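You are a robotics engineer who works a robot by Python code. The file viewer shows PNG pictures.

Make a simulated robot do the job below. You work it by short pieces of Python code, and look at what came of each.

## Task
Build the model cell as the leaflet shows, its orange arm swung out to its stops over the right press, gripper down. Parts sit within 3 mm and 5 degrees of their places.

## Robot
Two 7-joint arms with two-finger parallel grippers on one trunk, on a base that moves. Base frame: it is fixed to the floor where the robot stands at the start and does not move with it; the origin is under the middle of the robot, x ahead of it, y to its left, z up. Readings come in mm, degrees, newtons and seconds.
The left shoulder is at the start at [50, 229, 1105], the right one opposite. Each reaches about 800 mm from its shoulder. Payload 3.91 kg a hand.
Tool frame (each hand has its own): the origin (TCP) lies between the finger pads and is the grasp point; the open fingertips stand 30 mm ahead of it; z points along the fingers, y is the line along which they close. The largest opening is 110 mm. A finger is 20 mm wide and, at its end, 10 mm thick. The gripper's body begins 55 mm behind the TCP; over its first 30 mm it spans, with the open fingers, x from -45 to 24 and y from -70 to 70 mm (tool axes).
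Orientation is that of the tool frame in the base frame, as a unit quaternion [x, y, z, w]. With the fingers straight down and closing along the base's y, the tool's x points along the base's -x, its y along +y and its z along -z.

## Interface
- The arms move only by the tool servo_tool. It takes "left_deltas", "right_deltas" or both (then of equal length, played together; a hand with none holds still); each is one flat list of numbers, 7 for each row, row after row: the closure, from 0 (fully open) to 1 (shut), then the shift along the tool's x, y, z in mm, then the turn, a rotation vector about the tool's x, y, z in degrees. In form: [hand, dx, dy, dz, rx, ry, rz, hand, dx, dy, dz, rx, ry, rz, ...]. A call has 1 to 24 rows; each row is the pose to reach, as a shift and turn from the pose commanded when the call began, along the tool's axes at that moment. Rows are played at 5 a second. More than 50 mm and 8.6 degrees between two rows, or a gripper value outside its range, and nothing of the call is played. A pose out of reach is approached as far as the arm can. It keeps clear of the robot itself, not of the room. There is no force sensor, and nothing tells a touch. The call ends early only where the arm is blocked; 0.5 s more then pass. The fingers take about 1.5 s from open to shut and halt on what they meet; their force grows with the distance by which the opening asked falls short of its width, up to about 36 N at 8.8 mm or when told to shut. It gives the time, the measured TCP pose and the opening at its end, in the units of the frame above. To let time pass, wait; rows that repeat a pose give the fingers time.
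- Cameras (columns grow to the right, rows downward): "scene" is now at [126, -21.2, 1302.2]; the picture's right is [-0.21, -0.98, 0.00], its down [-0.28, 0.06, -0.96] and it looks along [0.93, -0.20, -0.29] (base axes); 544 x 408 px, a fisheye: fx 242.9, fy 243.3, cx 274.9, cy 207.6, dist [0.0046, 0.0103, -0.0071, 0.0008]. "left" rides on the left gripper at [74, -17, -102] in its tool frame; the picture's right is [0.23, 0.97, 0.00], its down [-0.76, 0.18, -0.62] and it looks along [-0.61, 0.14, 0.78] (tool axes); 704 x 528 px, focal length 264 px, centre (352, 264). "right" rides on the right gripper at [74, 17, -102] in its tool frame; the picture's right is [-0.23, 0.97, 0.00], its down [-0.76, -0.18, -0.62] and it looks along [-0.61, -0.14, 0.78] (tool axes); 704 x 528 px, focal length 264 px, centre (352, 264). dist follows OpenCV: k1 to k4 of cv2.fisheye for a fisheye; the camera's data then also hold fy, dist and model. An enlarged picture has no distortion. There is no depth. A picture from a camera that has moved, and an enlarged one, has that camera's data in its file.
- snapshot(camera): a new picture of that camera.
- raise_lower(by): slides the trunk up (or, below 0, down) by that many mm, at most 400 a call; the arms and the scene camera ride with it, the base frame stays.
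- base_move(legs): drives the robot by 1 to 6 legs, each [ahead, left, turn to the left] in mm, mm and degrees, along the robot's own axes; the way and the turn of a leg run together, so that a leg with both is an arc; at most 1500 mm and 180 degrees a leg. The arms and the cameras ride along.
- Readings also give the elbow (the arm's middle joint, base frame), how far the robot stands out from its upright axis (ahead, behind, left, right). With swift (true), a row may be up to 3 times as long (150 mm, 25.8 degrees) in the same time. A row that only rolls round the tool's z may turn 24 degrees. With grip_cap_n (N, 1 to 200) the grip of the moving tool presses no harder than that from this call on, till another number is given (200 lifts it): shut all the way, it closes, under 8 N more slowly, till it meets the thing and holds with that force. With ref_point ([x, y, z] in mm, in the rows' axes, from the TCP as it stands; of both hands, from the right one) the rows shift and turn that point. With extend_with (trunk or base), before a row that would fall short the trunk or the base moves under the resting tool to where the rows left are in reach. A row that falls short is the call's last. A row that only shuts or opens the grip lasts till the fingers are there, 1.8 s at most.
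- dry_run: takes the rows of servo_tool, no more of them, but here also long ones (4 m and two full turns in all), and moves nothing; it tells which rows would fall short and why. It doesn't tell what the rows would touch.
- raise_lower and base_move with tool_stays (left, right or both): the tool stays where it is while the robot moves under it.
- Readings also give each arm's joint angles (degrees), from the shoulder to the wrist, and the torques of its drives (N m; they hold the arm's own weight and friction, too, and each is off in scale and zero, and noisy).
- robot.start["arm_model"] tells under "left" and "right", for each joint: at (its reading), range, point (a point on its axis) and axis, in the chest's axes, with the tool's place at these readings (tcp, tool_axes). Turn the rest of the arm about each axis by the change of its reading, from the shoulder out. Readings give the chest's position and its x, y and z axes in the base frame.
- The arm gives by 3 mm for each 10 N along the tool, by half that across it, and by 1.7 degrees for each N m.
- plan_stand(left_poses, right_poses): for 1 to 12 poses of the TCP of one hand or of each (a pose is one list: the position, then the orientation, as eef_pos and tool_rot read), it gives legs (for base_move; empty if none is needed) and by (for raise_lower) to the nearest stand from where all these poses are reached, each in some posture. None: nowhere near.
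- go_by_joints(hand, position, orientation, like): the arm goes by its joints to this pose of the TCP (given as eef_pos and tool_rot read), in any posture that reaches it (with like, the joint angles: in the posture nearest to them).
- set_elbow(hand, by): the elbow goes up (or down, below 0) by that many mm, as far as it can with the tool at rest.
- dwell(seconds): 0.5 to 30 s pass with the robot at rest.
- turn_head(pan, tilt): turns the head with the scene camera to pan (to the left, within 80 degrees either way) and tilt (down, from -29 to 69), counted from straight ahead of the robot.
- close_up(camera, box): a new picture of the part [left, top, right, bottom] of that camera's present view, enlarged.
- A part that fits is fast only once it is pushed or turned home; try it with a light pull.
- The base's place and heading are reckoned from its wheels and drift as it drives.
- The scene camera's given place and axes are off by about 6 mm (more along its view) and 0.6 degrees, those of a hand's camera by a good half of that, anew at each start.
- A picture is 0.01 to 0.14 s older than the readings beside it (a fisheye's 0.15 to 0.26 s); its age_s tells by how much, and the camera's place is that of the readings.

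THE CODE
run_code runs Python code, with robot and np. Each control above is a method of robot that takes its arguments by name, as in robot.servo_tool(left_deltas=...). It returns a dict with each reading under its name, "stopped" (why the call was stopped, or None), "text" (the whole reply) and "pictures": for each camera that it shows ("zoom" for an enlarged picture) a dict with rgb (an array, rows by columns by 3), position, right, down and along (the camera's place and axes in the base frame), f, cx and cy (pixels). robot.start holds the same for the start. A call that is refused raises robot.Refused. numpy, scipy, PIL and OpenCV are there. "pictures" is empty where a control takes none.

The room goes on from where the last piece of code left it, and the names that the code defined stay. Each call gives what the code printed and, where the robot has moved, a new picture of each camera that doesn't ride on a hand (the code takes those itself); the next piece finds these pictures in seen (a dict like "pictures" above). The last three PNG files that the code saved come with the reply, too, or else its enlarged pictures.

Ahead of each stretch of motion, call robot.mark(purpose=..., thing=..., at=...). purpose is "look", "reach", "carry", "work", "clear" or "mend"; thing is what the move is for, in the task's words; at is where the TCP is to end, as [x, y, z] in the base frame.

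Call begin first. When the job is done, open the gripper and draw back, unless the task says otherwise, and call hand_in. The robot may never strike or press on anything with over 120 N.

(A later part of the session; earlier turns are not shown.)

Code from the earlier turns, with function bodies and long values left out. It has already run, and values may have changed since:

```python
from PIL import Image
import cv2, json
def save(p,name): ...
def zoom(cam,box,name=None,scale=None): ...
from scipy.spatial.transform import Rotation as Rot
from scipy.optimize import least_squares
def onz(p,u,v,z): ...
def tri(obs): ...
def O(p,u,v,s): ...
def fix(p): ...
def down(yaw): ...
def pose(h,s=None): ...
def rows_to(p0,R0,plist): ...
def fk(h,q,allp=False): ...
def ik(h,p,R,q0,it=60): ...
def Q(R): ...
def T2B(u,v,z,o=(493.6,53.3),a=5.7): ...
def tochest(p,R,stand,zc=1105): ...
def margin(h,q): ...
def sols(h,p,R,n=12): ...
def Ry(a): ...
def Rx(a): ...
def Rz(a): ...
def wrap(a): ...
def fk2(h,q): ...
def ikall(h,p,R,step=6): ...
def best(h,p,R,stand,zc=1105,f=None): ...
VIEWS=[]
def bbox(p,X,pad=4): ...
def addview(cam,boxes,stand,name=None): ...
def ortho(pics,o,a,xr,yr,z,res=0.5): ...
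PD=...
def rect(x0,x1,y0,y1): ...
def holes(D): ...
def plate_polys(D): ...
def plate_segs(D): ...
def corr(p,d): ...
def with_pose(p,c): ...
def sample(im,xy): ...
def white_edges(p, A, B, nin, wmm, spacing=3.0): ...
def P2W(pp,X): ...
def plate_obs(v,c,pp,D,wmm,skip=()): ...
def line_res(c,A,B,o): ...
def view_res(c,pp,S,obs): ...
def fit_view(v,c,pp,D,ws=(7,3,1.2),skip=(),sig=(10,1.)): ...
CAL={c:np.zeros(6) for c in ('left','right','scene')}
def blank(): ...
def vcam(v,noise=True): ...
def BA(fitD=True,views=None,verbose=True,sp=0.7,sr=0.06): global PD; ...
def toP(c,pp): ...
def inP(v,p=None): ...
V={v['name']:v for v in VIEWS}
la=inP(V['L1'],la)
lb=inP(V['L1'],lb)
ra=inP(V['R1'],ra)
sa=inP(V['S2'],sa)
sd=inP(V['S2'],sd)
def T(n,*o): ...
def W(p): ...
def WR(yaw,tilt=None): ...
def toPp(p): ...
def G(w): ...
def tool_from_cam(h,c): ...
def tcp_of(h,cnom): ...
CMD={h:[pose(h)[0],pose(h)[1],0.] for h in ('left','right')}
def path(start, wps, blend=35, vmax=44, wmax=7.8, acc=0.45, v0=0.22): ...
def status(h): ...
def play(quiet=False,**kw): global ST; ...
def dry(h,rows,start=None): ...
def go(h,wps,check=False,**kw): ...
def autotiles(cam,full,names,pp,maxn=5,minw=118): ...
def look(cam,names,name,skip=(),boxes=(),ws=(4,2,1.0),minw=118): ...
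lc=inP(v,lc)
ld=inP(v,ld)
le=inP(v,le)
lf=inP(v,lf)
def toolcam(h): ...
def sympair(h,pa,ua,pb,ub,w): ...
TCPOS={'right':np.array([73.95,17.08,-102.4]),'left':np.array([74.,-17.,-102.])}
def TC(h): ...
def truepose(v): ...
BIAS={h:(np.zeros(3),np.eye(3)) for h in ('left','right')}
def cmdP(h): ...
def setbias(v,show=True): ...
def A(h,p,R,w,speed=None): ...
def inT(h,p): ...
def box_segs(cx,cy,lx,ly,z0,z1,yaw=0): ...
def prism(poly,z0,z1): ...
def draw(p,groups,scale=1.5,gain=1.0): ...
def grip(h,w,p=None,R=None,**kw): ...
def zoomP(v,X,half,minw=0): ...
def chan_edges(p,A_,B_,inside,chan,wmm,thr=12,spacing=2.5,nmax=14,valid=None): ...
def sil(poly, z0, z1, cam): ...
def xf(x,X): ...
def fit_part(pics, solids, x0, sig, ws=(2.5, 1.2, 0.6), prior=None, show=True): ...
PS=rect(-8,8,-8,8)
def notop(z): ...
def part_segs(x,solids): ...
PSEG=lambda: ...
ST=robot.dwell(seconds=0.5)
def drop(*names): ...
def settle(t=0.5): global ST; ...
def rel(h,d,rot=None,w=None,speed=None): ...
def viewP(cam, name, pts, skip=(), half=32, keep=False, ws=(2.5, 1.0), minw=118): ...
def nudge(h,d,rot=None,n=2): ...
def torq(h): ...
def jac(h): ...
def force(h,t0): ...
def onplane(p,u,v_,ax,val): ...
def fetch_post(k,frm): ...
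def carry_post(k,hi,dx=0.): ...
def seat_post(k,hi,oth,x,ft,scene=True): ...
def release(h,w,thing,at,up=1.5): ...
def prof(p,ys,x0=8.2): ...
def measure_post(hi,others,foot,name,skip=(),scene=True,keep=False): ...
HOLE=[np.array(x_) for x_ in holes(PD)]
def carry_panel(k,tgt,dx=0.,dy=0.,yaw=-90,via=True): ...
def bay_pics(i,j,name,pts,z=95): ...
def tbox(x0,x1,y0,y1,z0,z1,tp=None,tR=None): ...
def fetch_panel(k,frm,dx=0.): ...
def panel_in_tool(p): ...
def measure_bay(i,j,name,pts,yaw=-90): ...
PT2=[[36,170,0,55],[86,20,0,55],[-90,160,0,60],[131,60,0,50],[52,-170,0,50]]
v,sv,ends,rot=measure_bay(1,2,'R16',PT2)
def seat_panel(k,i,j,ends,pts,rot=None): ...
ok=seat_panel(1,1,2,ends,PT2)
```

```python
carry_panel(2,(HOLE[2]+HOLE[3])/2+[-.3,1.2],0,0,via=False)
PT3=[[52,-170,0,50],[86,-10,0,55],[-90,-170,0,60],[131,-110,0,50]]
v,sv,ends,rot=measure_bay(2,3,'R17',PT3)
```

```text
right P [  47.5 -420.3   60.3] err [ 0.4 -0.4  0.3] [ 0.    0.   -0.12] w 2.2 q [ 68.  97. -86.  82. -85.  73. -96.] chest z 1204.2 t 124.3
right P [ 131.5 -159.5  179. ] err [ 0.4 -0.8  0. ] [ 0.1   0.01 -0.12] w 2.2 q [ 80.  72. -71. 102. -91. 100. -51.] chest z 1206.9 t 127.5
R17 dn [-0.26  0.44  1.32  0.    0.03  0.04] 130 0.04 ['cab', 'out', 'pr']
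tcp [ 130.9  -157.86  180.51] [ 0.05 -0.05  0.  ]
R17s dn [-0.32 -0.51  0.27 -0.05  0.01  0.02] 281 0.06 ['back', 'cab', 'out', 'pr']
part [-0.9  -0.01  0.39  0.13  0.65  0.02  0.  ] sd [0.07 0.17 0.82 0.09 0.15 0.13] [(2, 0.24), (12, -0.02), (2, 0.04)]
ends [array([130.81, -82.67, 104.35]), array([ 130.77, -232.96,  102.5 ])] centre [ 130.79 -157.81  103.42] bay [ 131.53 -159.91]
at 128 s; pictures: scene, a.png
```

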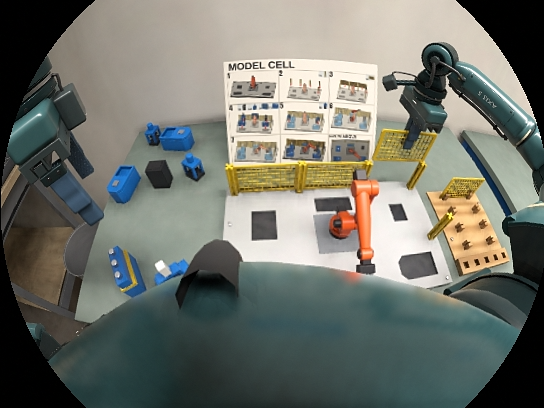

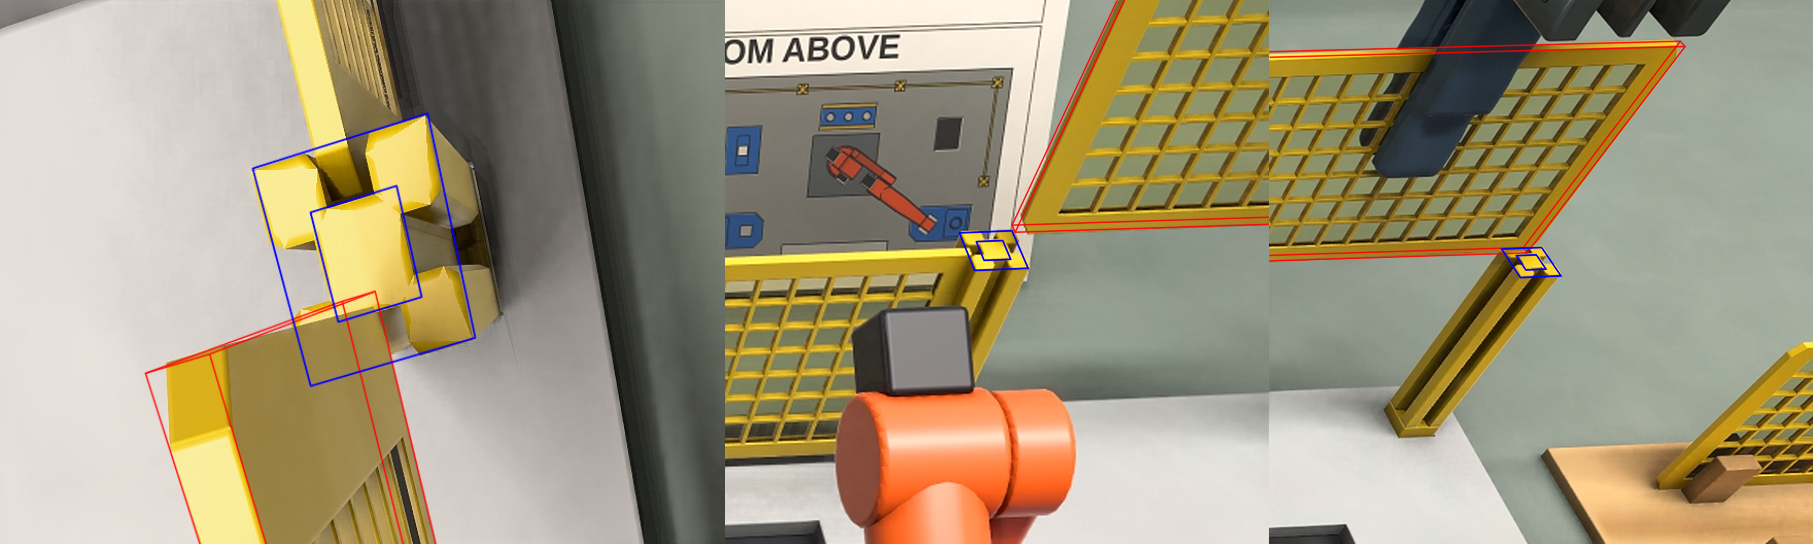

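```python
c=inP(v,v['tiles'][0]); print(onz(c,378*704/725,312*528/544,107))
ends=[np.array([130.8,-83.9,103.5]),np.array([130.8,-234.2,103.5])]
ok=seat_panel(2,2,3,ends,PT3); print(ok)
```

```text
[132.36 -84.07 107.  ]
right P [ 131.8 -160.1  162. ] err [ 0.1 -0.8 -0.5] [ 0.1   0.01 -0.12] w 2.2 q [ 78.  72. -72. 102. -92.  97. -52.] chest z 1206.9 t 129.2
Rx dn [ 0.16 -0.    0.06 -0.03  0.02  0.01] 125 0.05 ['cab', 'out', 'pr']
tcp [ 131.91 -158.84  163.46] [ 0.09 -0.09  0.01]
Rxs dn [-0.31 -0.16  0.16 -0.03  0.01  0.  ] 260 0.06 ['back', 'cab', 'out', 'pr']
entered 86.45262975310578 [-0.83 -0.5  -0.51]
right P [ 132.6 -160.1   79.7] err [ 0.9 -0.7  2. ] [ 0.76 -0.11  0.04] w 2.2 q [ 68.  71. -75. 101. -97.  85. -52.] chest z 1207.5 t 131.1
Rx dn [ 0.3   0.38 -0.3  -0.11  0.02 -0.07] 116 0.06 ['cab', 'out', 'pr']
tcp [ 131.9  -158.54   82.65] [ 0.69 -0.3   0.08]
Rxs dn [-0.53 -1.11  1.22 -0.11  0.02  0.02] 291 0.07 ['back', 'cab', 'out', 'pr']
down 5.64156924714888 [-2.78  0.07 -5.83]
True
at 131 s; pictures: scene, b.png, a.png
```

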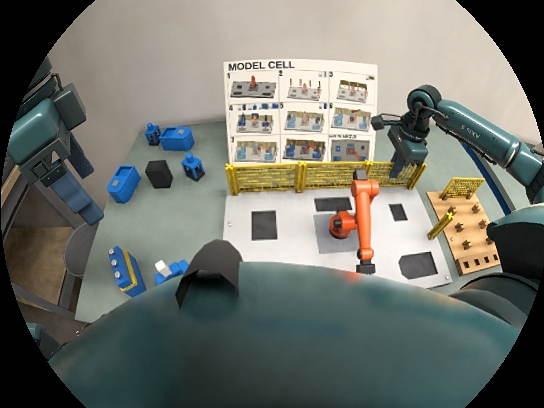

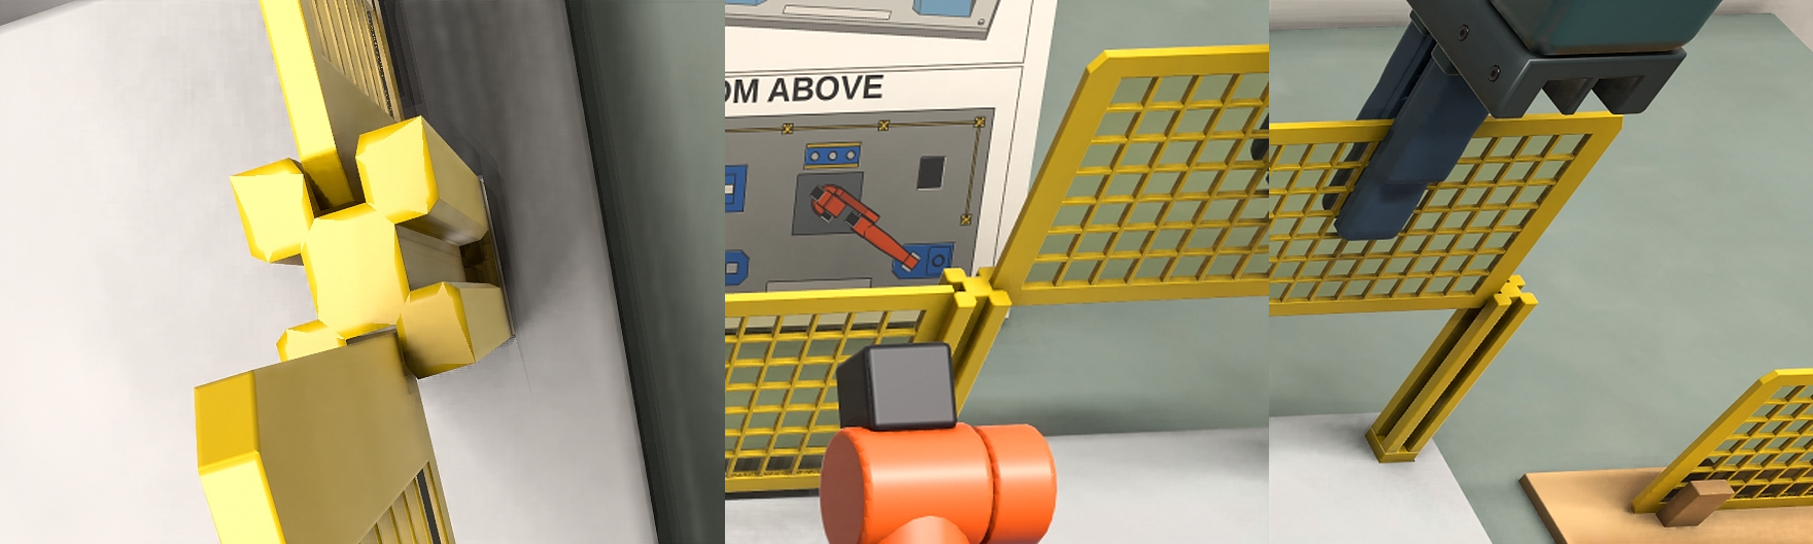

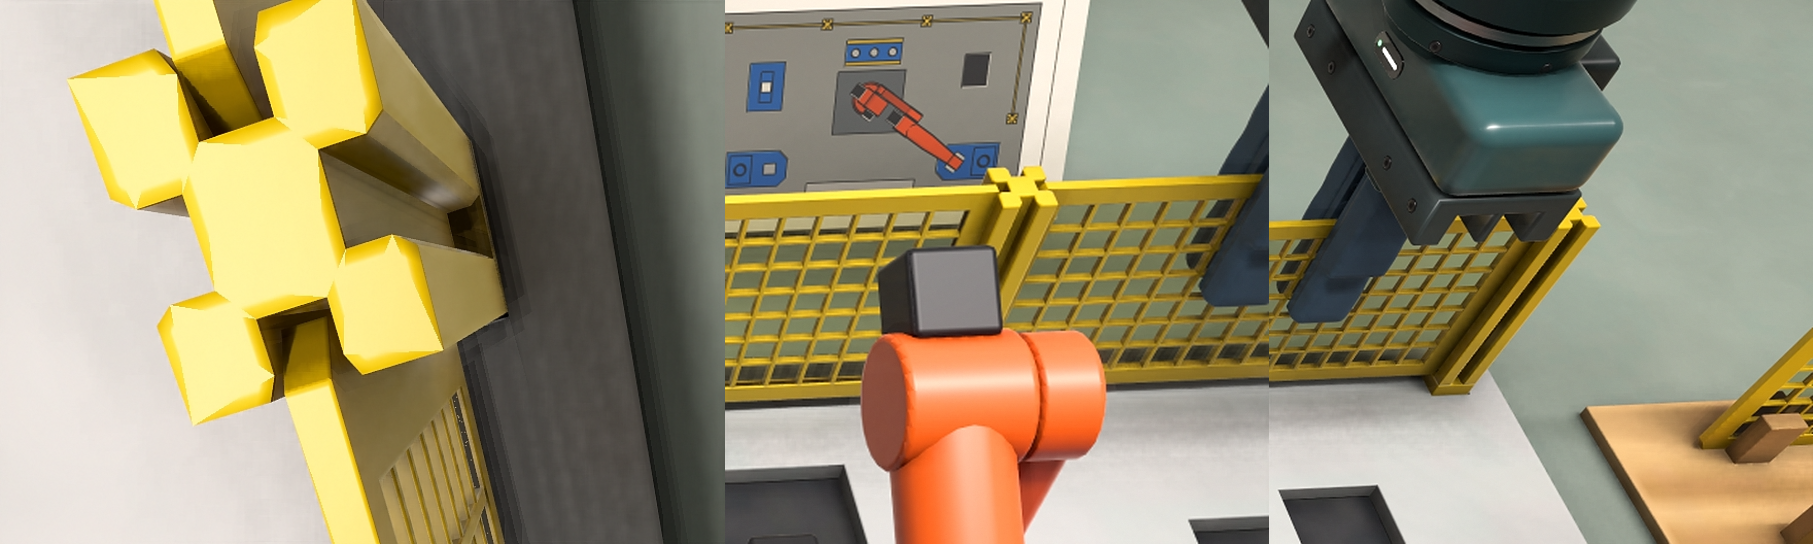

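```python
release('right',24,'third fence panel',[131,-160,170],up=2)
fetch_panel(3,(131.5,-159.3),dx=1.0)
```

```text
right P [ 100.9 -419.1   59.3] err [-1.6  0.9 -0.7] [0.  0.  0.2] w 24.2 q [ 65.  86. -79.  70. -87.  76. -98.] chest z 1204.0 t 135.2
at 135 s; pictures: scene, a.png
```

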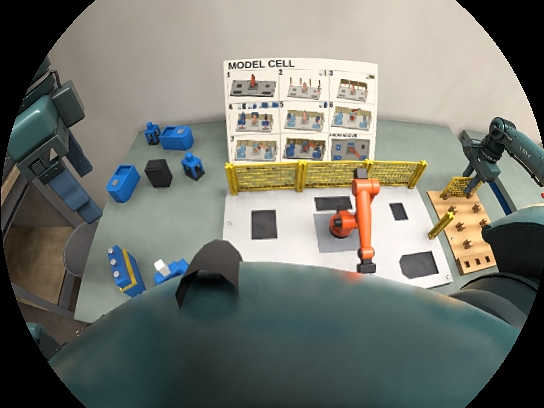

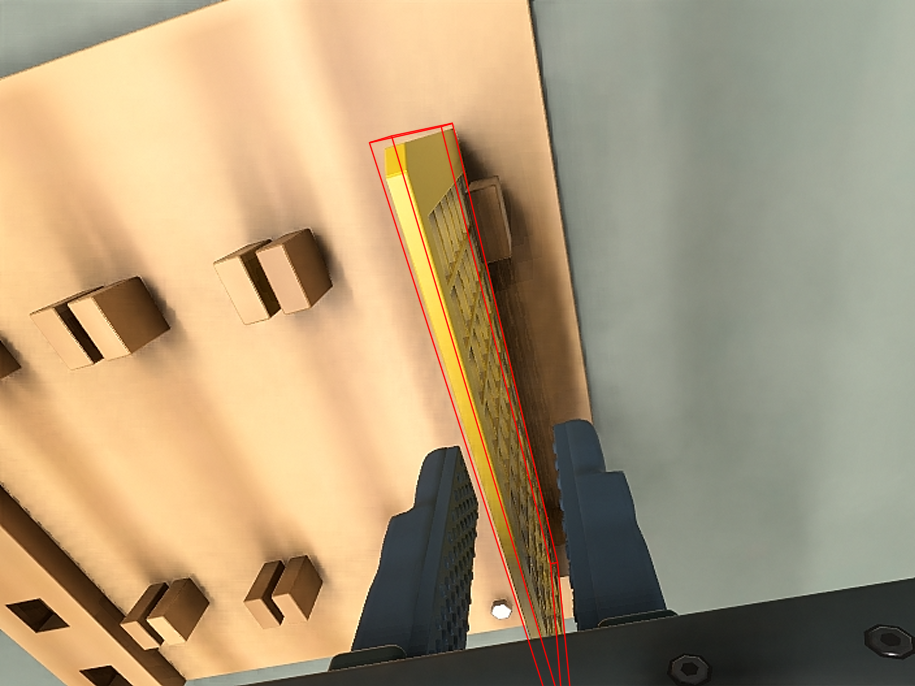

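```python
carry_panel(3,(HOLE[3]+HOLE[4])/2+[1.2,0],.3,0,yaw=-180,via=False)
PT4=[[52,-170,0,50],[-90,-190,0,60],[100,-255,0,50],[86,-20,0,55]]
v,sv,ends,rot=measure_bay(3,4,'R18',PT4,yaw=-180)
```

```text
right P [ 102.6 -419.5   60. ] err [-0.1  0.6  0. ] [0.  0.  0.2] w 2.1 q [ 65.  86. -79.  70. -87.  77. -98.] chest z 1204.0 t 135.9
right P [  51.7 -240.3  178.6] err [-1.  -0.5 -0.4] [-0.02  0.    0.04] w 2.1 q [ 70.  93. -64. 113. -87.  95.  29.] chest z 1204.0 t 140.1
R18 dn [-0.65 -0.63 -1.03  0.04 -0.02  0.03] 157 0.05 ['back', 'cab', 'h4', 'out', 'pr']
tcp [  52.38 -239.48  179.88] [-0.18 -0.1   0.16]
R18s dn [-0.14 -0.02  0.37 -0.01 -0.01  0.  ] 306 0.04 ['back', 'cab', 'out', 'pr']
part [-0.73 -0.11 -0.06  0.08  0.11 -0.03  0.  ] sd [0.05 0.17 0.82 0.09 0.22 0.13] [(2, 0.23), (3, 0.01), (2, 0.03), (5, -0.01)]
ends [array([ 127.09, -239.26,  103.51]), array([ -23.21, -239.74,  102.96])] centre [  51.94 -239.5   103.24] bay [  51.58 -239.87]
at 141 s; pictures: scene, a.png
```

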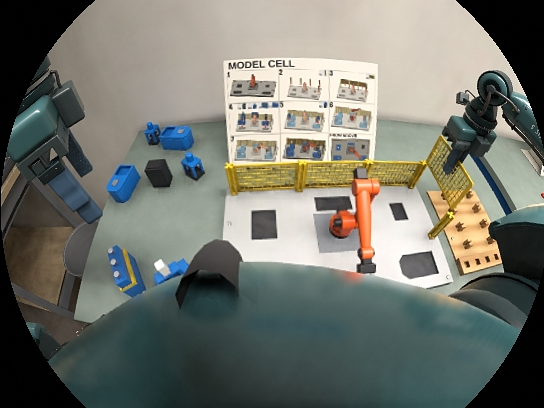

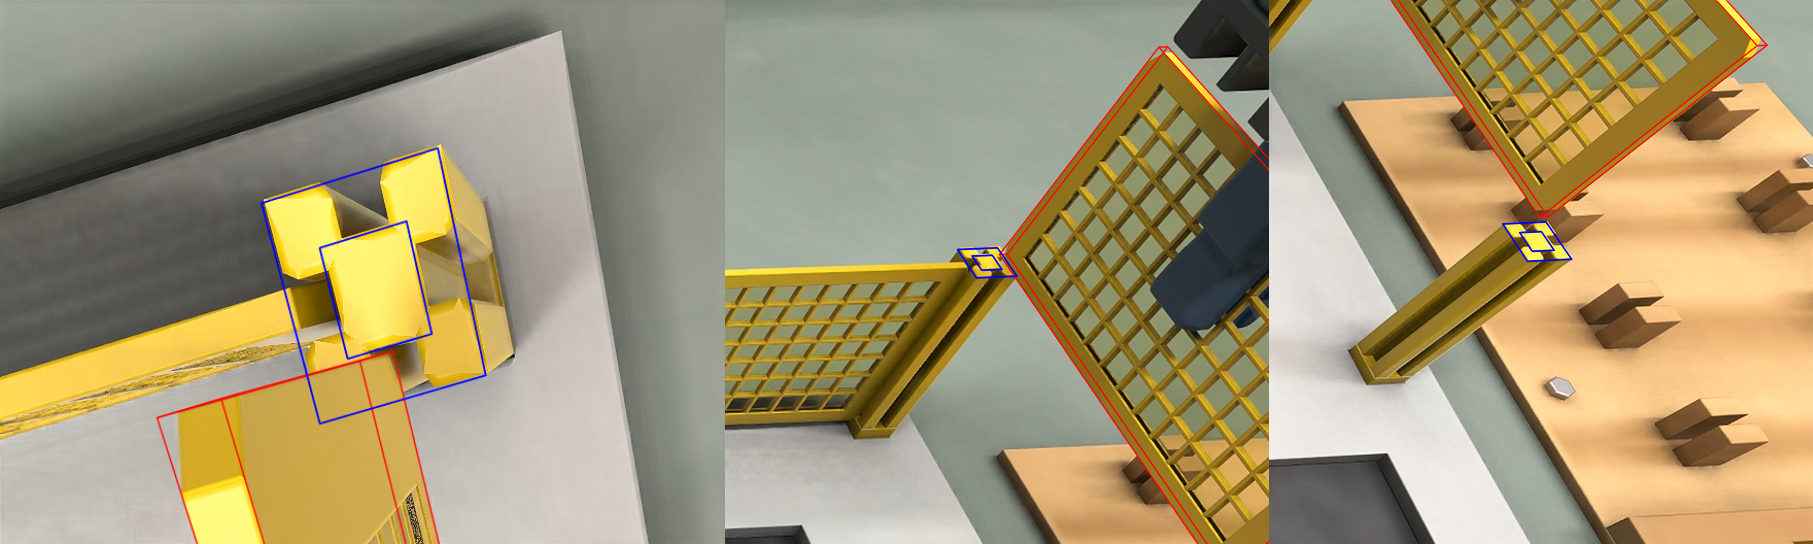

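```python
ends=[ends[0]+[.15,.2,0],ends[1]+[.15,.2,0]]
ok=seat_panel(3,3,4,ends,PT4,rot=[0,0,-.15]); print(ok)
```

```text
right P [  52.8 -240.8  162.9] err [ 0.3 -0.6  0.2] [-0.02  0.   -0.03] w 2.1 q [ 68.  93. -66. 113. -88.  92.  30.] chest z 1204.0 t 142.0
Rx dn [-0.71 -1.71 -0.61  0.04 -0.07 -0.09] 143 0.03 ['back', 'cab', 'h4', 'out', 'pr']
tcp [  53.33 -240.67  162.84] [-0.15 -0.06 -0.31]
Rxs dn [ 0.07  0.28  0.25  0.02 -0.02 -0.  ] 287 0.05 ['back', 'cab', 'out', 'pr']
entered 86.1913786521556 [-2.16 -1.03  0.18]
right P [  51.4 -238.5   81.6] err [-1.3  1.5  3.7] [ 0.   -0.34 -0.15] w 2.1 q [ 60.  92. -72. 112. -94.  78.  30.] chest z 1203.8 t 144.0
Rx dn [-0.11 -0.25  0.33 -0.23 -0.01  0.02] 109 0.08 ['back', 'cab', 'h4', 'out']
tcp [  53.03 -240.09   81.96] [-0.2  -0.41 -0.35]
Rxs dn [-0.11 -0.49  0.89 -0.05  0.01  0.02] 295 0.06 ['back', 'cab', 'out', 'pr']
down 5.315739473379892 [-2.08 -1.44 -2.46]
True
at 144 s; pictures: scene, b.png, a.png
```

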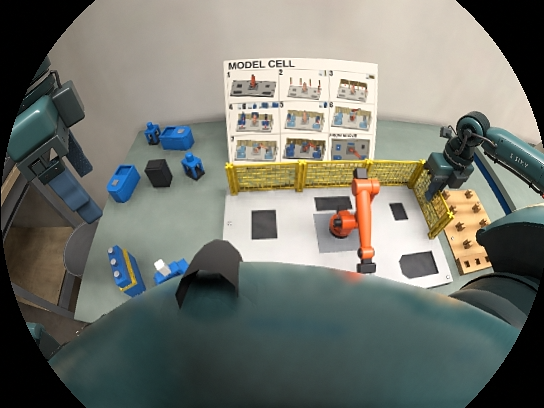

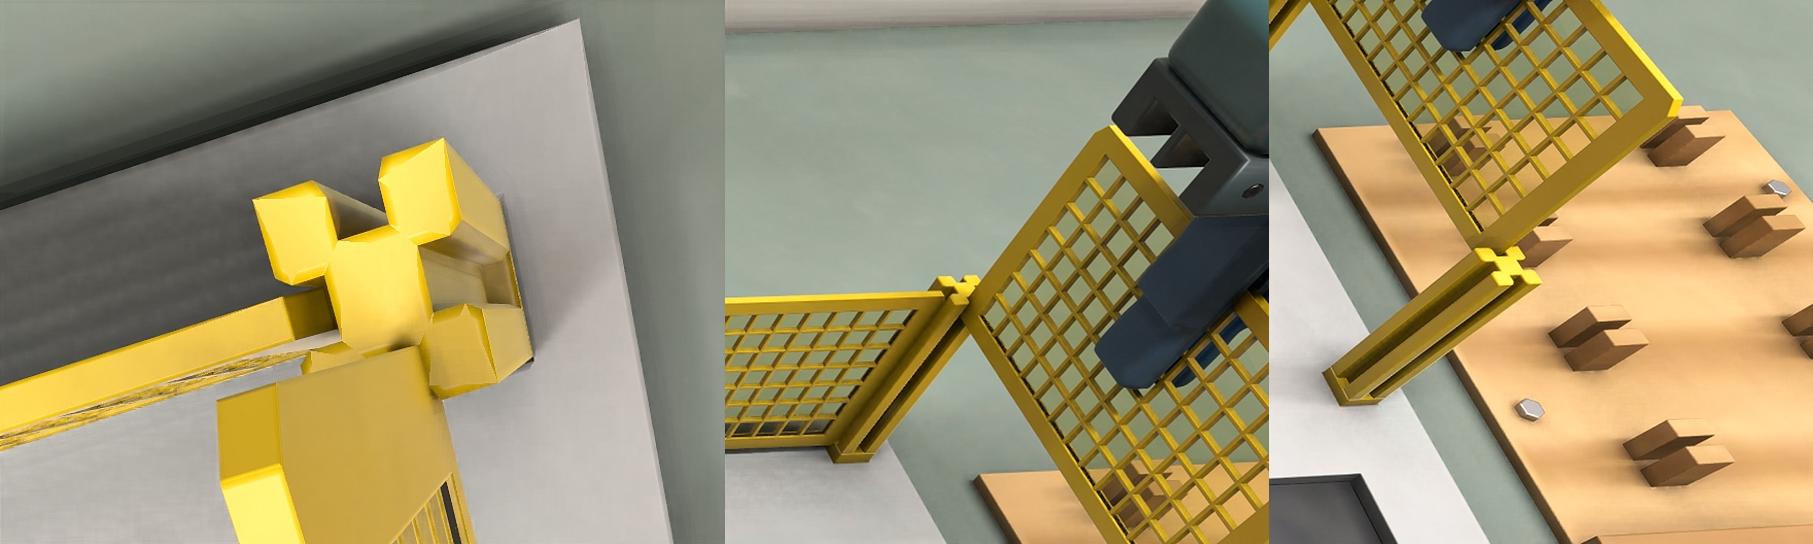

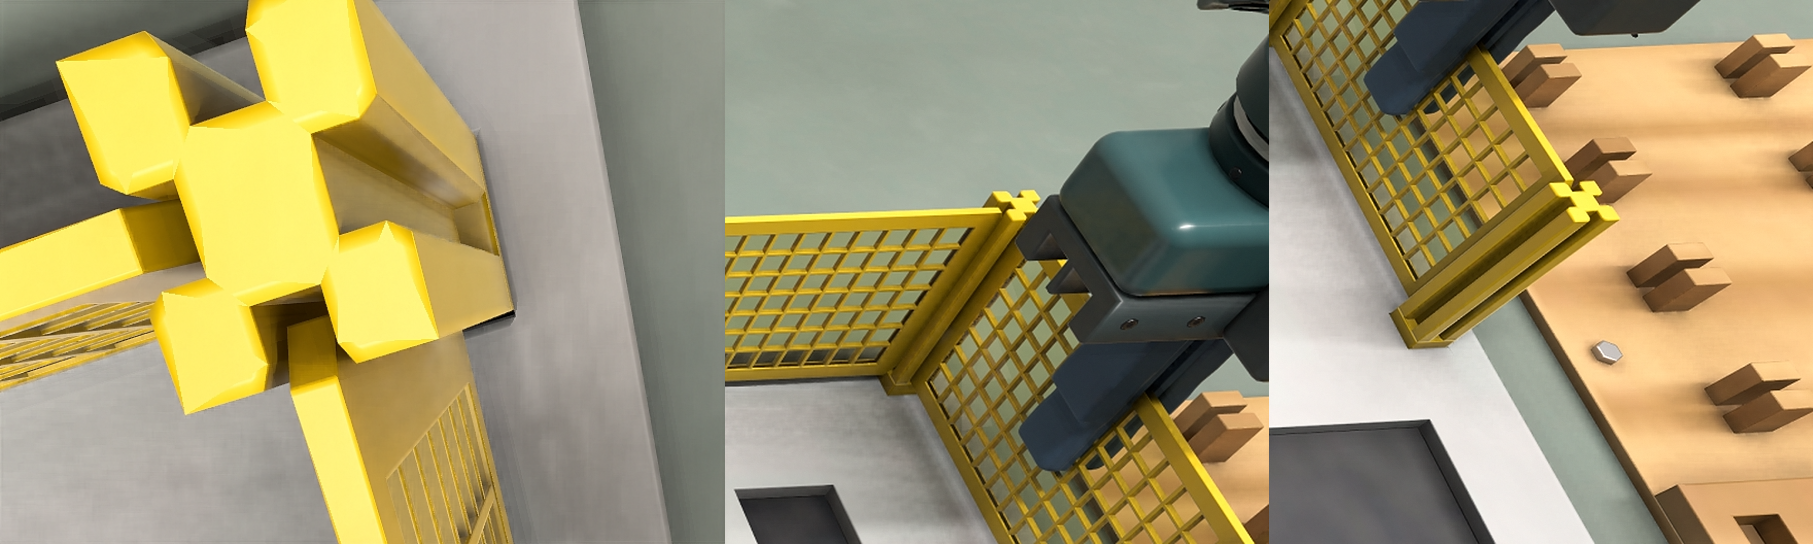

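```python
def PW(p,yaw,tilt=None): return W(p).tolist()+Q(WR(yaw,tilt))
for nm,P in (('B',[PW([367,441,20],-101),PW([404,542,25],-9),PW([-96,-175,35],90),PW([52,-170,58],0),PW([85,0,54],180),PW([-96,-202,85],0)]),('far',[PW([404,542,25],-9)]),('far2',[PW([480,542,25],-9)]),('far3',[PW([540,442,25],-9)])):
    d=robot.plan_stand(left_poses=P); print(nm,d['text'].replace('\n',' '))
    if d.get('legs'):
        c=np.array([292.3,-71.7,0])+Rz(15.68)@[d['legs'][0][0],d['legs'][0][1],0]; print('  centre P',toPp(c)[:2],'heading P',15.68-6.61+sum(l[2] for l in d['legs']))
print('now',toPp([292.3,-71.7,1205]))
vl=viewP('left','L5',[[36,170,0,60],[-90,185,0,60],[131,240,0,50]],keep=True)
tz=inP(vl,zoom('left',[0,0,400,300])); 
grid=[[[x,-100,-22],[x,500,-22]] for x in (-200,-220,-240)]
save(draw(tz,[(grid,(255,0,0))],1.5,1.5),'a.png')
```

```text
B legs: None by: None
far legs: None by: None
far2 legs: None by: None
far3 legs: None by: None
now [-357.5   155.16  333.22]
L5 dn [ 0.49  0.62  0.3   0.04 -0.09  0.04] 194 0.06 ['back', 'out', 'pl', 'portal']
at 144 s; pictures: scene, a.png
```

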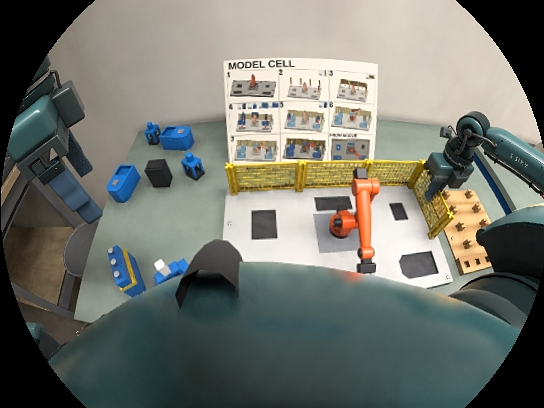

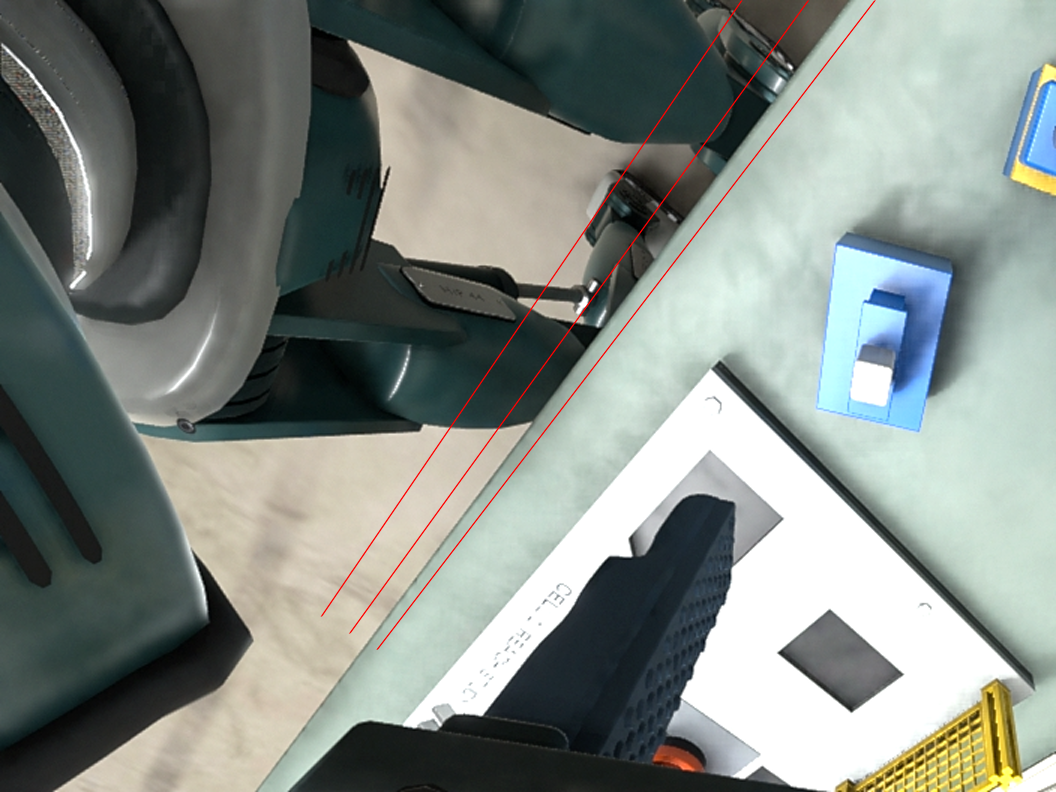

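```python
fa=zoom('left',[205,172,323,260]); fb=zoom('left',[385,205,503,293])
save(np.hstack([cv2.convertScaleAbs(fa['rgb'],alpha=2.2),cv2.convertScaleAbs(fb['rgb'],alpha=2.2)]),'a.png'); print(ST['left_width'])
```

```text
79.7
at 144 s; pictures: a.png
```

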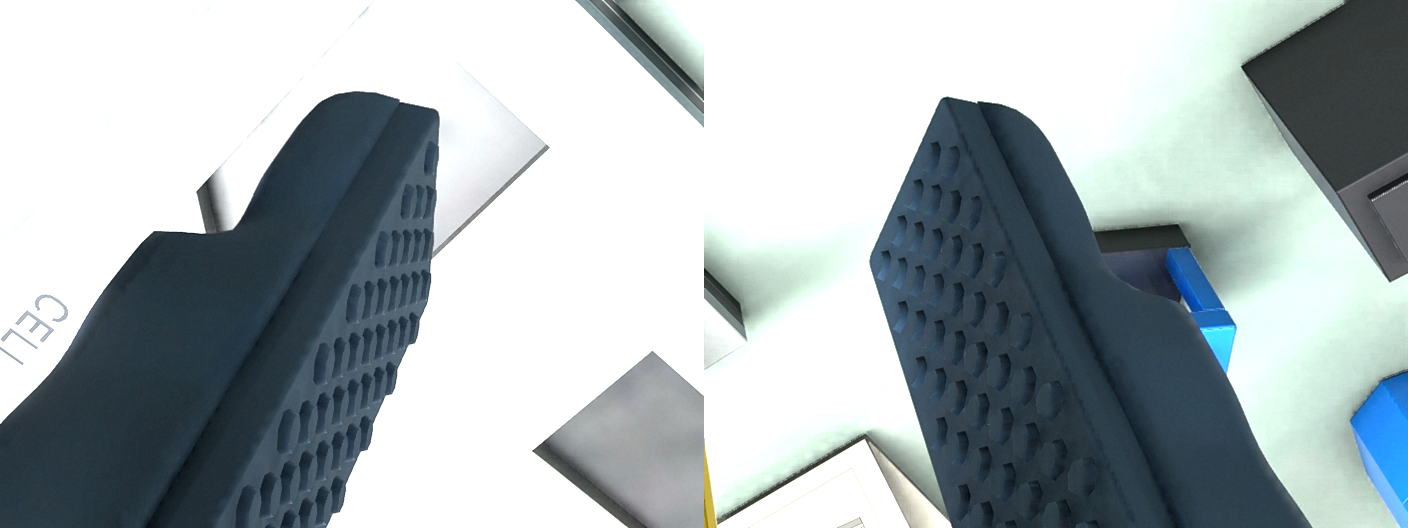

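```python
BA(verbose=False); HOLE=[np.array(x_) for x_ in holes(PD)]
m1_,d1=sympair('left',fa,(440,110),fb,(240,96),80.6); m2_,d2=sympair('left',fa,(431,295),fb,(165,261),80.6); print(toolcam('left')['position'],m1_,d1,m2_,d2)
mid=(m1_+m2_)/2; TCPOS['left']=toolcam('left')['position']-[mid[0],mid[1],mid[2]-30+.7]; print(TCPOS,CAL)
ZT=-22.
def presspoly(L=99.,Wd=57.,c=13.9): return [(-L/2,-Wd/2),(L/2-c,-Wd/2),(L/2,-Wd/2+c),(L/2,Wd/2-c),(L/2-c,Wd/2),(-L/2,Wd/2)]
def box(l,w): return rect(-l/2,l/2,-w/2,w/2)
side=lambda s: s[0][2]!=s[1][2]
SOL=dict(portal=[(box(75,55),0,56,'blue')],yellow=[(box(89,39),0,47,'blue',notop(47))],black=[(box(51,39),0,73.5,'dark')],press=[(presspoly(),0,56,'blue')],head=[(box(46,35),0,10,'dark',notop(10)),(box(46,35),50,58,'blue',lambda s:not(s[0][2]==50 and s[1][2]==50))])
pics=dict(la=inP(V['L1'],la),lb=inP(V['L1'],lb),ra=inP(V['R1'],ra),sa=inP(V['S2'],sa),sd=inP(V['S2'],sd),lc=inP(V['L2'],lc),ld=inP(V['L2'],ld),le=inP(V['L2'],le),lf=inP(V['L2'],lf))
PARTS={}
for n,k,x0,ps in (('portal','portal',(-102.3,346.2,-54.4),'la sa le'),('yellow','yellow',(-84,477,32),'la sa lf'),('black','black',(201,456.4,90),'lb sd ld ra'),('pressA','press',(185,578,172),'sd lc'),('pressB','press',(367,441,-101),'sd ld ra'),('head1','head',(224,361,53),'lb ra sd'),('head2','head',(404,542,-9),'sd ld ra')):
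    print(n); x=np.r_[x0[:2],ZT,0,0,0,x0[2]]
    for it in range(2):
        x=fit_part([pics[p] for p in ps.split()],SOL[k],x,[5,5,.4,.05,.05,3],ws=(6,3,1.5) if it==0 else (1.5,.8),show=it==1); x[6]+=x[5]; x[3:6]=0
    PARTS[n]=(k,x)
allS=np.concatenate([part_segs(x,SOL[k]) for k,x in PARTS.values()])
save(draw(pics['sd'],[(allS,(255,0,0))],2),'a.png'); save(np.hstack([draw(pics[p],[(allS,(255,0,0))],1) for p in ('lc','ld')]),'b.png')
```

```text
[  72.71  -16.2  -102.16] [11.11 -0.45 28.47] [ 0.01 80.6   0.01] [-8.04 -0.39 28.91] [-0.56 80.59 -0.35]
{'right': array([  73.95,   17.08, -102.4 ]), 'left': array([  71.17,  -15.78, -101.56])} {'left': array([ 0.42,  1.27,  1.19,  0.29, -0.15,  0.3 ]), 'right': array([-0.2 , -0.01, -1.36,  0.11,  0.13,  0.1 ]), 'scene': array([-2.17,  1.19,  3.96,  0.39, -0.15,  0.23])}
portal
part [-103.26  348.21  -21.35   -0.06   -0.01    0.17  -54.24] sd [0.03 0.03 0.07 0.04 0.04 0.05] [(14, 0.03), (13, -0.1), (14, 0.51), (14, 0.51), (14, 0.78), (9, -0.16), (3, 0.11), (7, -0.09), (11, 0.58), (4, 0.11), (12, 0.69), (14, 0.02), (14, 0.06), (14, 0.25), (8, 0.04), (14, 0.77), (14, 0.25), (14, -0.97)]
yellow
part [-84.74 478.41 -19.83  -0.01  -0.08   0.06  31.02] sd [0.03 0.04 0.08 0.05 0.05 0.04] [(14, 0.07), (12, 0.47), (14, -0.07), (12, -0.18), (14, -0.03), (12, 0.09), (14, 0.0), (12, -0.42), (13, 0.0), (14, -0.05), (13, -0.56)]
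black
part [202.29 459.18 -21.26   0.06   0.13   0.04  87.98] sd [0.04 0.03 0.04 0.04 0.04 0.07] [(14, 0.24), (14, 0.71), (14, 0.05), (14, -0.1), (14, -0.34), (14, 0.07), (14, 0.03), (14, 0.71), (14, -0.01), (14, 0.4), (14, -0.49), (14, 0.08), (14, -0.14), (14, 0.16), (14, 0.53), (14, 0.02), (14, -0.79), (12, 0.05), (4, 0.18), (14, 0.57), (14, 0.07), (2, -0.57), (14, -0.15)]
pressA
part [187.19 583.45 -21.69   0.02  -0.06  -0.11 170.31] sd [0.09 0.06 0.07 0.04 0.04 0.07] [(14, -0.26), (7, -0.05), (11, -0.47), (14, -0.15), (7, -0.34), (14, -0.44), (14, -0.05), (14, 0.5), (14, -0.02), (7, 0.27), (14, -0.34), (11, -0.13), (7, 0.14), (14, -0.14), (14, -0.31), (14, 0.07)]
pressB
part [ 370.23  444.63  -21.04   -0.07   -0.14    0.23 -101.1 ] sd [0.05 0.04 0.04 0.04 0.04 0.05] [(12, -0.39), (14, -0.14), (11, 0.08), (7, -0.01), (14, 0.39), (14, -0.55), (13, -0.65), (13, -0.47), (13, -0.76), (7, -0.14), (11, 0.0), (9, 0.38), (10, -0.31), (14, 0.11), (14, -0.14), (14, -0.08), (7, 0.02), (11, -0.26), (7, -0.16), (14, -0.28), (14, 0.09), (10, -0.39)]
head1
part [224.66 363.25 -21.21  -0.08  -0.02  -0.01  54.76] sd [0.05 0.04 0.06 0.04 0.05 0.08] [(4, 0.73), (14, -0.05), (4, 0.04), (13, -0.08), (13, -0.34), (3, 0.09), (3, -0.45), (8, -0.44), (4, -0.16), (13, -0.17), (4, -0.5), (3, -0.16), (14, -0.03), (3, -0.17), (4, 0.75), (14, -0.01), (4, 0.06), (13, 0.28), (10, -0.66), (3, 0.11), (3, 0.79)]
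head2
part [406.82 545.82 -22.56   0.02  -0.05  -0.05 -10.43] sd [0.09 0.06 0.06 0.05 0.05 0.15] [(8, -0.66), (14, -1.19), (3, 0.37), (9, -0.06), (3, 0.19), (9, -0.3), (3, 0.92), (14, -0.72), (4, 0.38), (3, -0.16), (6, 0.12), (3, -0.06), (12, -0.02), (3, 0.58), (5, -1.19), (3, 0.03), (13, -0.24), (3, -0.23), (8, 0.03), (3, 0.58)]
at 144 s; pictures: a.png, b.png
```

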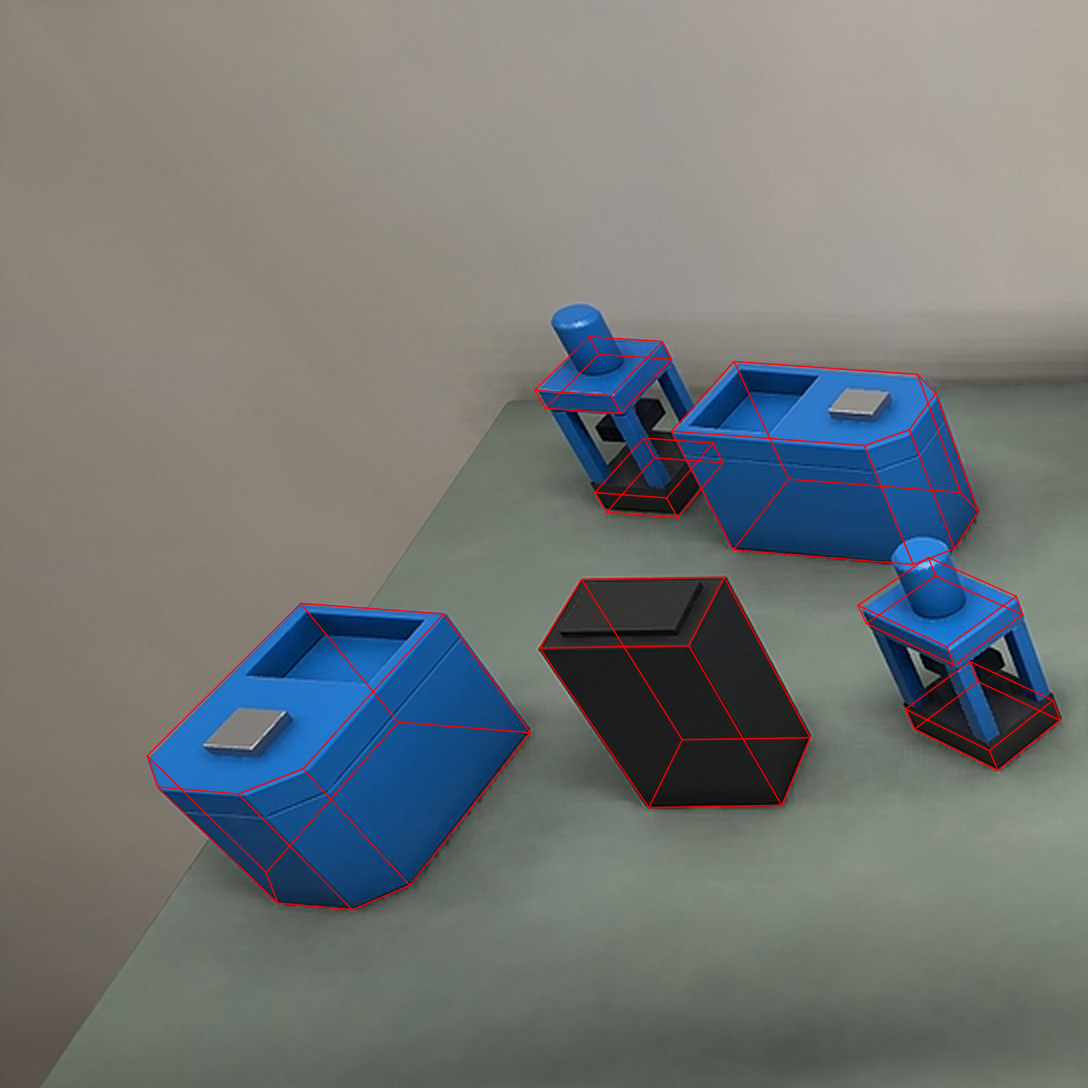

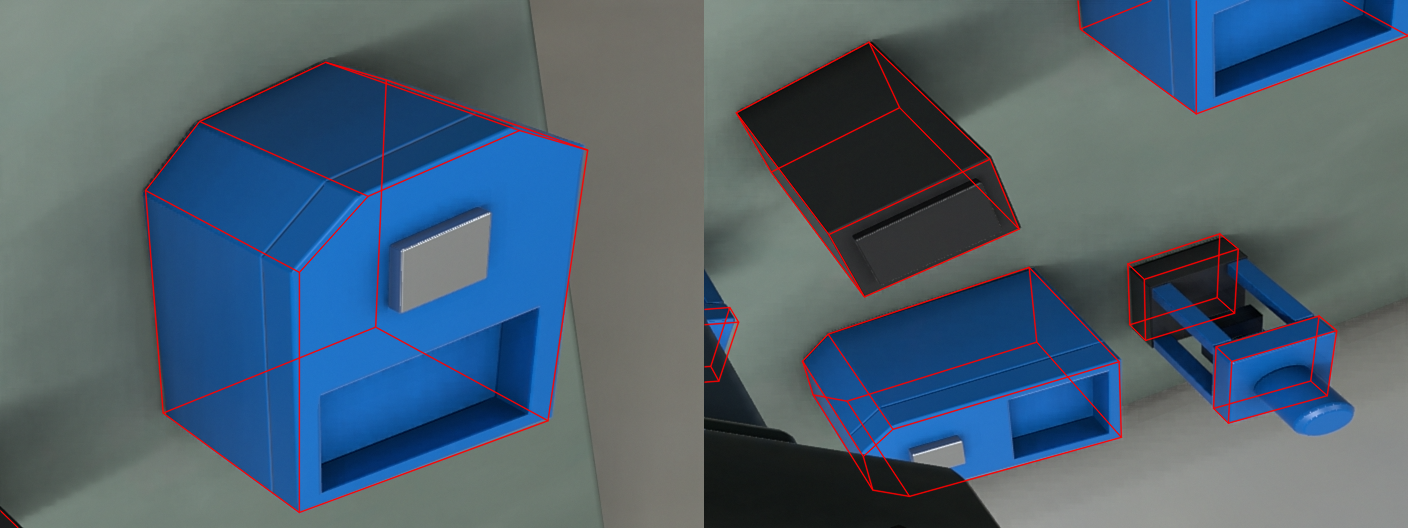

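```python
release('right',40,'fourth fence panel',[110,-90,300],up=2.5)
BIAS['right']=(np.zeros(3),np.eye(3)); setbias(V['L5']); BIAS['left']=(BIAS['left'][0]*[.7,.7,0],np.eye(3))
rr_=path(CMD['right'],[rel('right',[0,0,50],speed=25),A('right',[52,-240,250],-185,60),A('right',[100,-90,300],-270,110)],blend=[0,60])
xp=PARTS['portal'][1]
lr_=path(CMD['left'],[A('left',[xp[0],xp[1],175],xp[6],40,30),A('left',[xp[0],xp[1],107],xp[6],36,16)],blend=30)
dry('right',rr_); dry('left',lr_); print(len(rr_),len(lr_))
```

```text
true [-91.89 370.43 318.82] bias [-0.74  1.22  1.95] [-0.17 -0.06 -0.11]
dry right 17 every row is in reach
dry left 10 every row is in reach
17 10
at 145 s; pictures: scene
```

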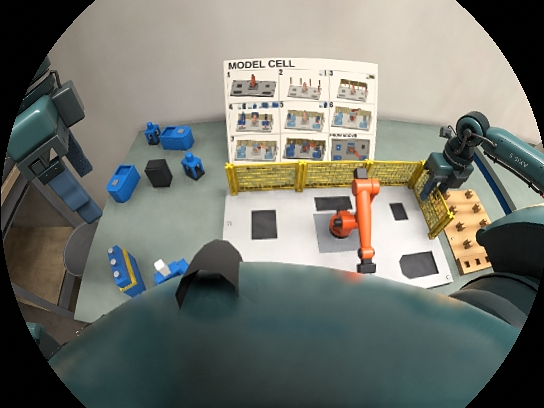

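```python
lr_=path(CMD['left'],[A('left',[xp[0],xp[1],175],xp[6],40,20),A('left',[xp[0],xp[1],109],xp[6],36,12)],blend=30)
robot.mark(purpose='reach',thing='portal machine',at=W([xp[0],xp[1],109]).tolist())
play(left=lr_,right=rr_); settle()
vl=viewP('left','L6',[[xp[0],xp[1],15,75],[-100,230,0,55],[36,190,0,55],[0,262,0,60]],keep=True); setbias(vl)
c=inP(vl,vl['tiles'][0])
x=fit_part([c],SOL['portal'],xp,[3,3,.4,.05,.05,2],ws=(3,1.5,.8))
WB=[(box(15.5,15.5),96,128)]
save(draw(c,[(part_segs(x,SOL['portal']+WB),(255,0,0))]),'a.png'); save(vl['full'],'b.png')
```

```text
left P [-102.7  347.8  110.3] err [-0.   0.5  1.3] [-0.05 -0.1   0.06] w 35.9 q [  88.   49.  -96.  140.  -96.   86. -152.] chest z 1202.8 t 148.5
right P [100.1 -89.6 301.7] err [0.  0.4 1.7] [-0.01  0.16 -0.14] w 108.3 q [102.  62. -75. 104. -77. 113. 144.] chest z 1202.8 t 148.5
L6 dn [ 0.16  0.56  0.4  -0.04  0.02  0.  ] 36 0.04 ['out', 'pl']
true [-102.42  348.72  110.99] bias [0.32 1.36 1.99] [ 0.01 -0.24  0.  ]
part [-103.35  348.51  -19.77    0.02   -0.04   -0.11  -54.07] sd [0.06 0.04 0.14 0.05 0.05 0.09] [(9, 0.13), (13, 0.03), (4, -0.05), (14, 0.06), (12, -0.43), (14, -0.09)]
at 149 s; pictures: scene, a.png, b.png
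```

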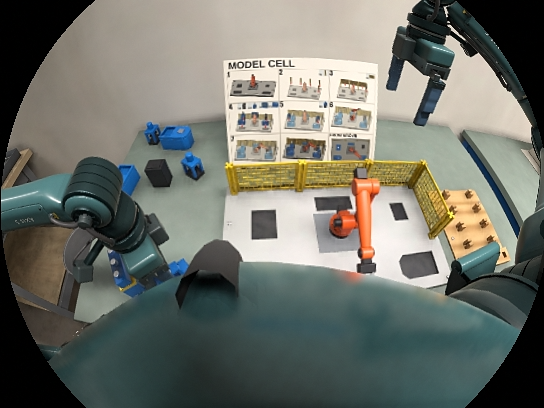

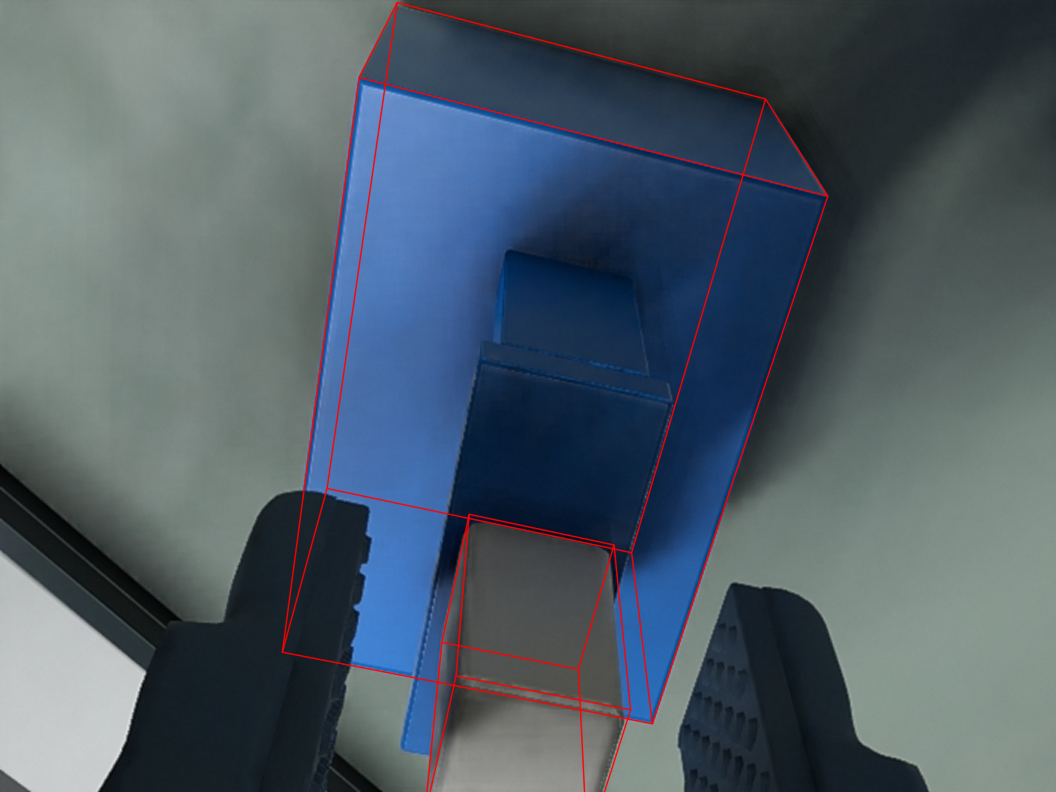

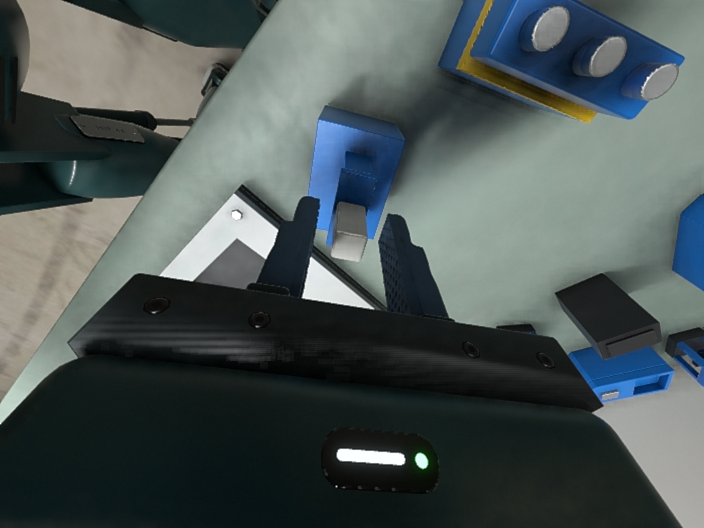

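```python
def fit_dims(pics,mk,d0,x0,sig,sd,ws=(2,1,.6)):
    d=np.array(d0,float); x=np.array(x0,float); x0=x.copy(); d0=d.copy()
    for w in ws:
        obs=[]; R=Rz(x[6])@Rot.from_rotvec(x[3:6],degrees=True).as_matrix()
        for p in pics:
            cl=R.T@(p['position']-x[:3])
            for si,so in enumerate(mk(*d)):
                poly,z0,z1,ch=so[:4]; ins=xf(x,[*np.mean(poly,0),(z0+z1)/2]); al=prism(poly,z0,z1)
                for s in sil(poly,z0,z1,cl):
                    if len(so)>4 and not so[4](s): continue
                    a,b=xf(x,s); o=chan_edges(p,a,b,ins,ch,w)
                    if len(o)>=3: obs.append((p,si,int(np.argmin(np.abs(al-s).sum((1,2)))),np.array(o),np.linalg.norm((a+b)/2-p['position'])/1000))
        def res(y):
            S=[prism(*so[:3]) for so in mk(*y[6:])]; return [line_res(p,*xf(np.r_[y[:6],x[6]],S[si][k]),o)*dd for p,si,k,o,dd in obs]
        y=least_squares(lambda y:np.concatenate([r/.2 for r in res(y)]+[(y[:6]-x0[:6])/sig,(y[6:]-d0)/sd]),np.r_[x[:6],d],loss='soft_l1').x; x[:6]=y[:6]; d=y[6:]
    print('dims',d,'pose',x,[round(float(np.median(r)),2) for r in res(y)]); return d,x
x0=x.copy(); x0[2]=ZT
d,x=fit_dims([c],lambda l,w,h:[(box(l,w),0,h,'blue')],[75,55,56],x0,[3,3,.05,.02,.02,2],[2,2,2])
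d,x=fit_dims([c,inP(V['L1'],la),inP(V['L2'],le)],lambda l,w,h:[(box(l,w),0,h,'blue')],[75,55,56],x0,[3,3,.05,.02,.02,2],[2,2,2])
tp,tR=truepose(vl)
play(left=[rel('left',[-.7,-.2,-2]),rel('left',[-.7,-.2,-2],w=0)])
```

```text
dims [76.67 56.42 54.25] pose [-102.17  347.44  -22.      0.02   -0.04   -0.24  -54.07] [0.05, -0.03, 0.0, -0.02, -0.0, -0.04]
dims [75.47 55.9  55.94] pose [-102.84  348.26  -21.98    0.03   -0.04   -0.14  -54.07] [0.08, -0.05, 0.48, -0.09, -0.45, 0.14, -0.1, -0.07, -0.04, -0.06, 0.07, 0.03, -0.01, 0.16, -0.07, 0.04, 0.13, -0.25]
left P [-102.1  348.   108.9] err [1.2 1.  1.9] [-0.05 -0.1   0.06] w 15.4 q [  88.   49.  -96.  140.  -97.   86. -152.] chest z 1202.9 t 149.9
at 150 s; pictures: scene
```

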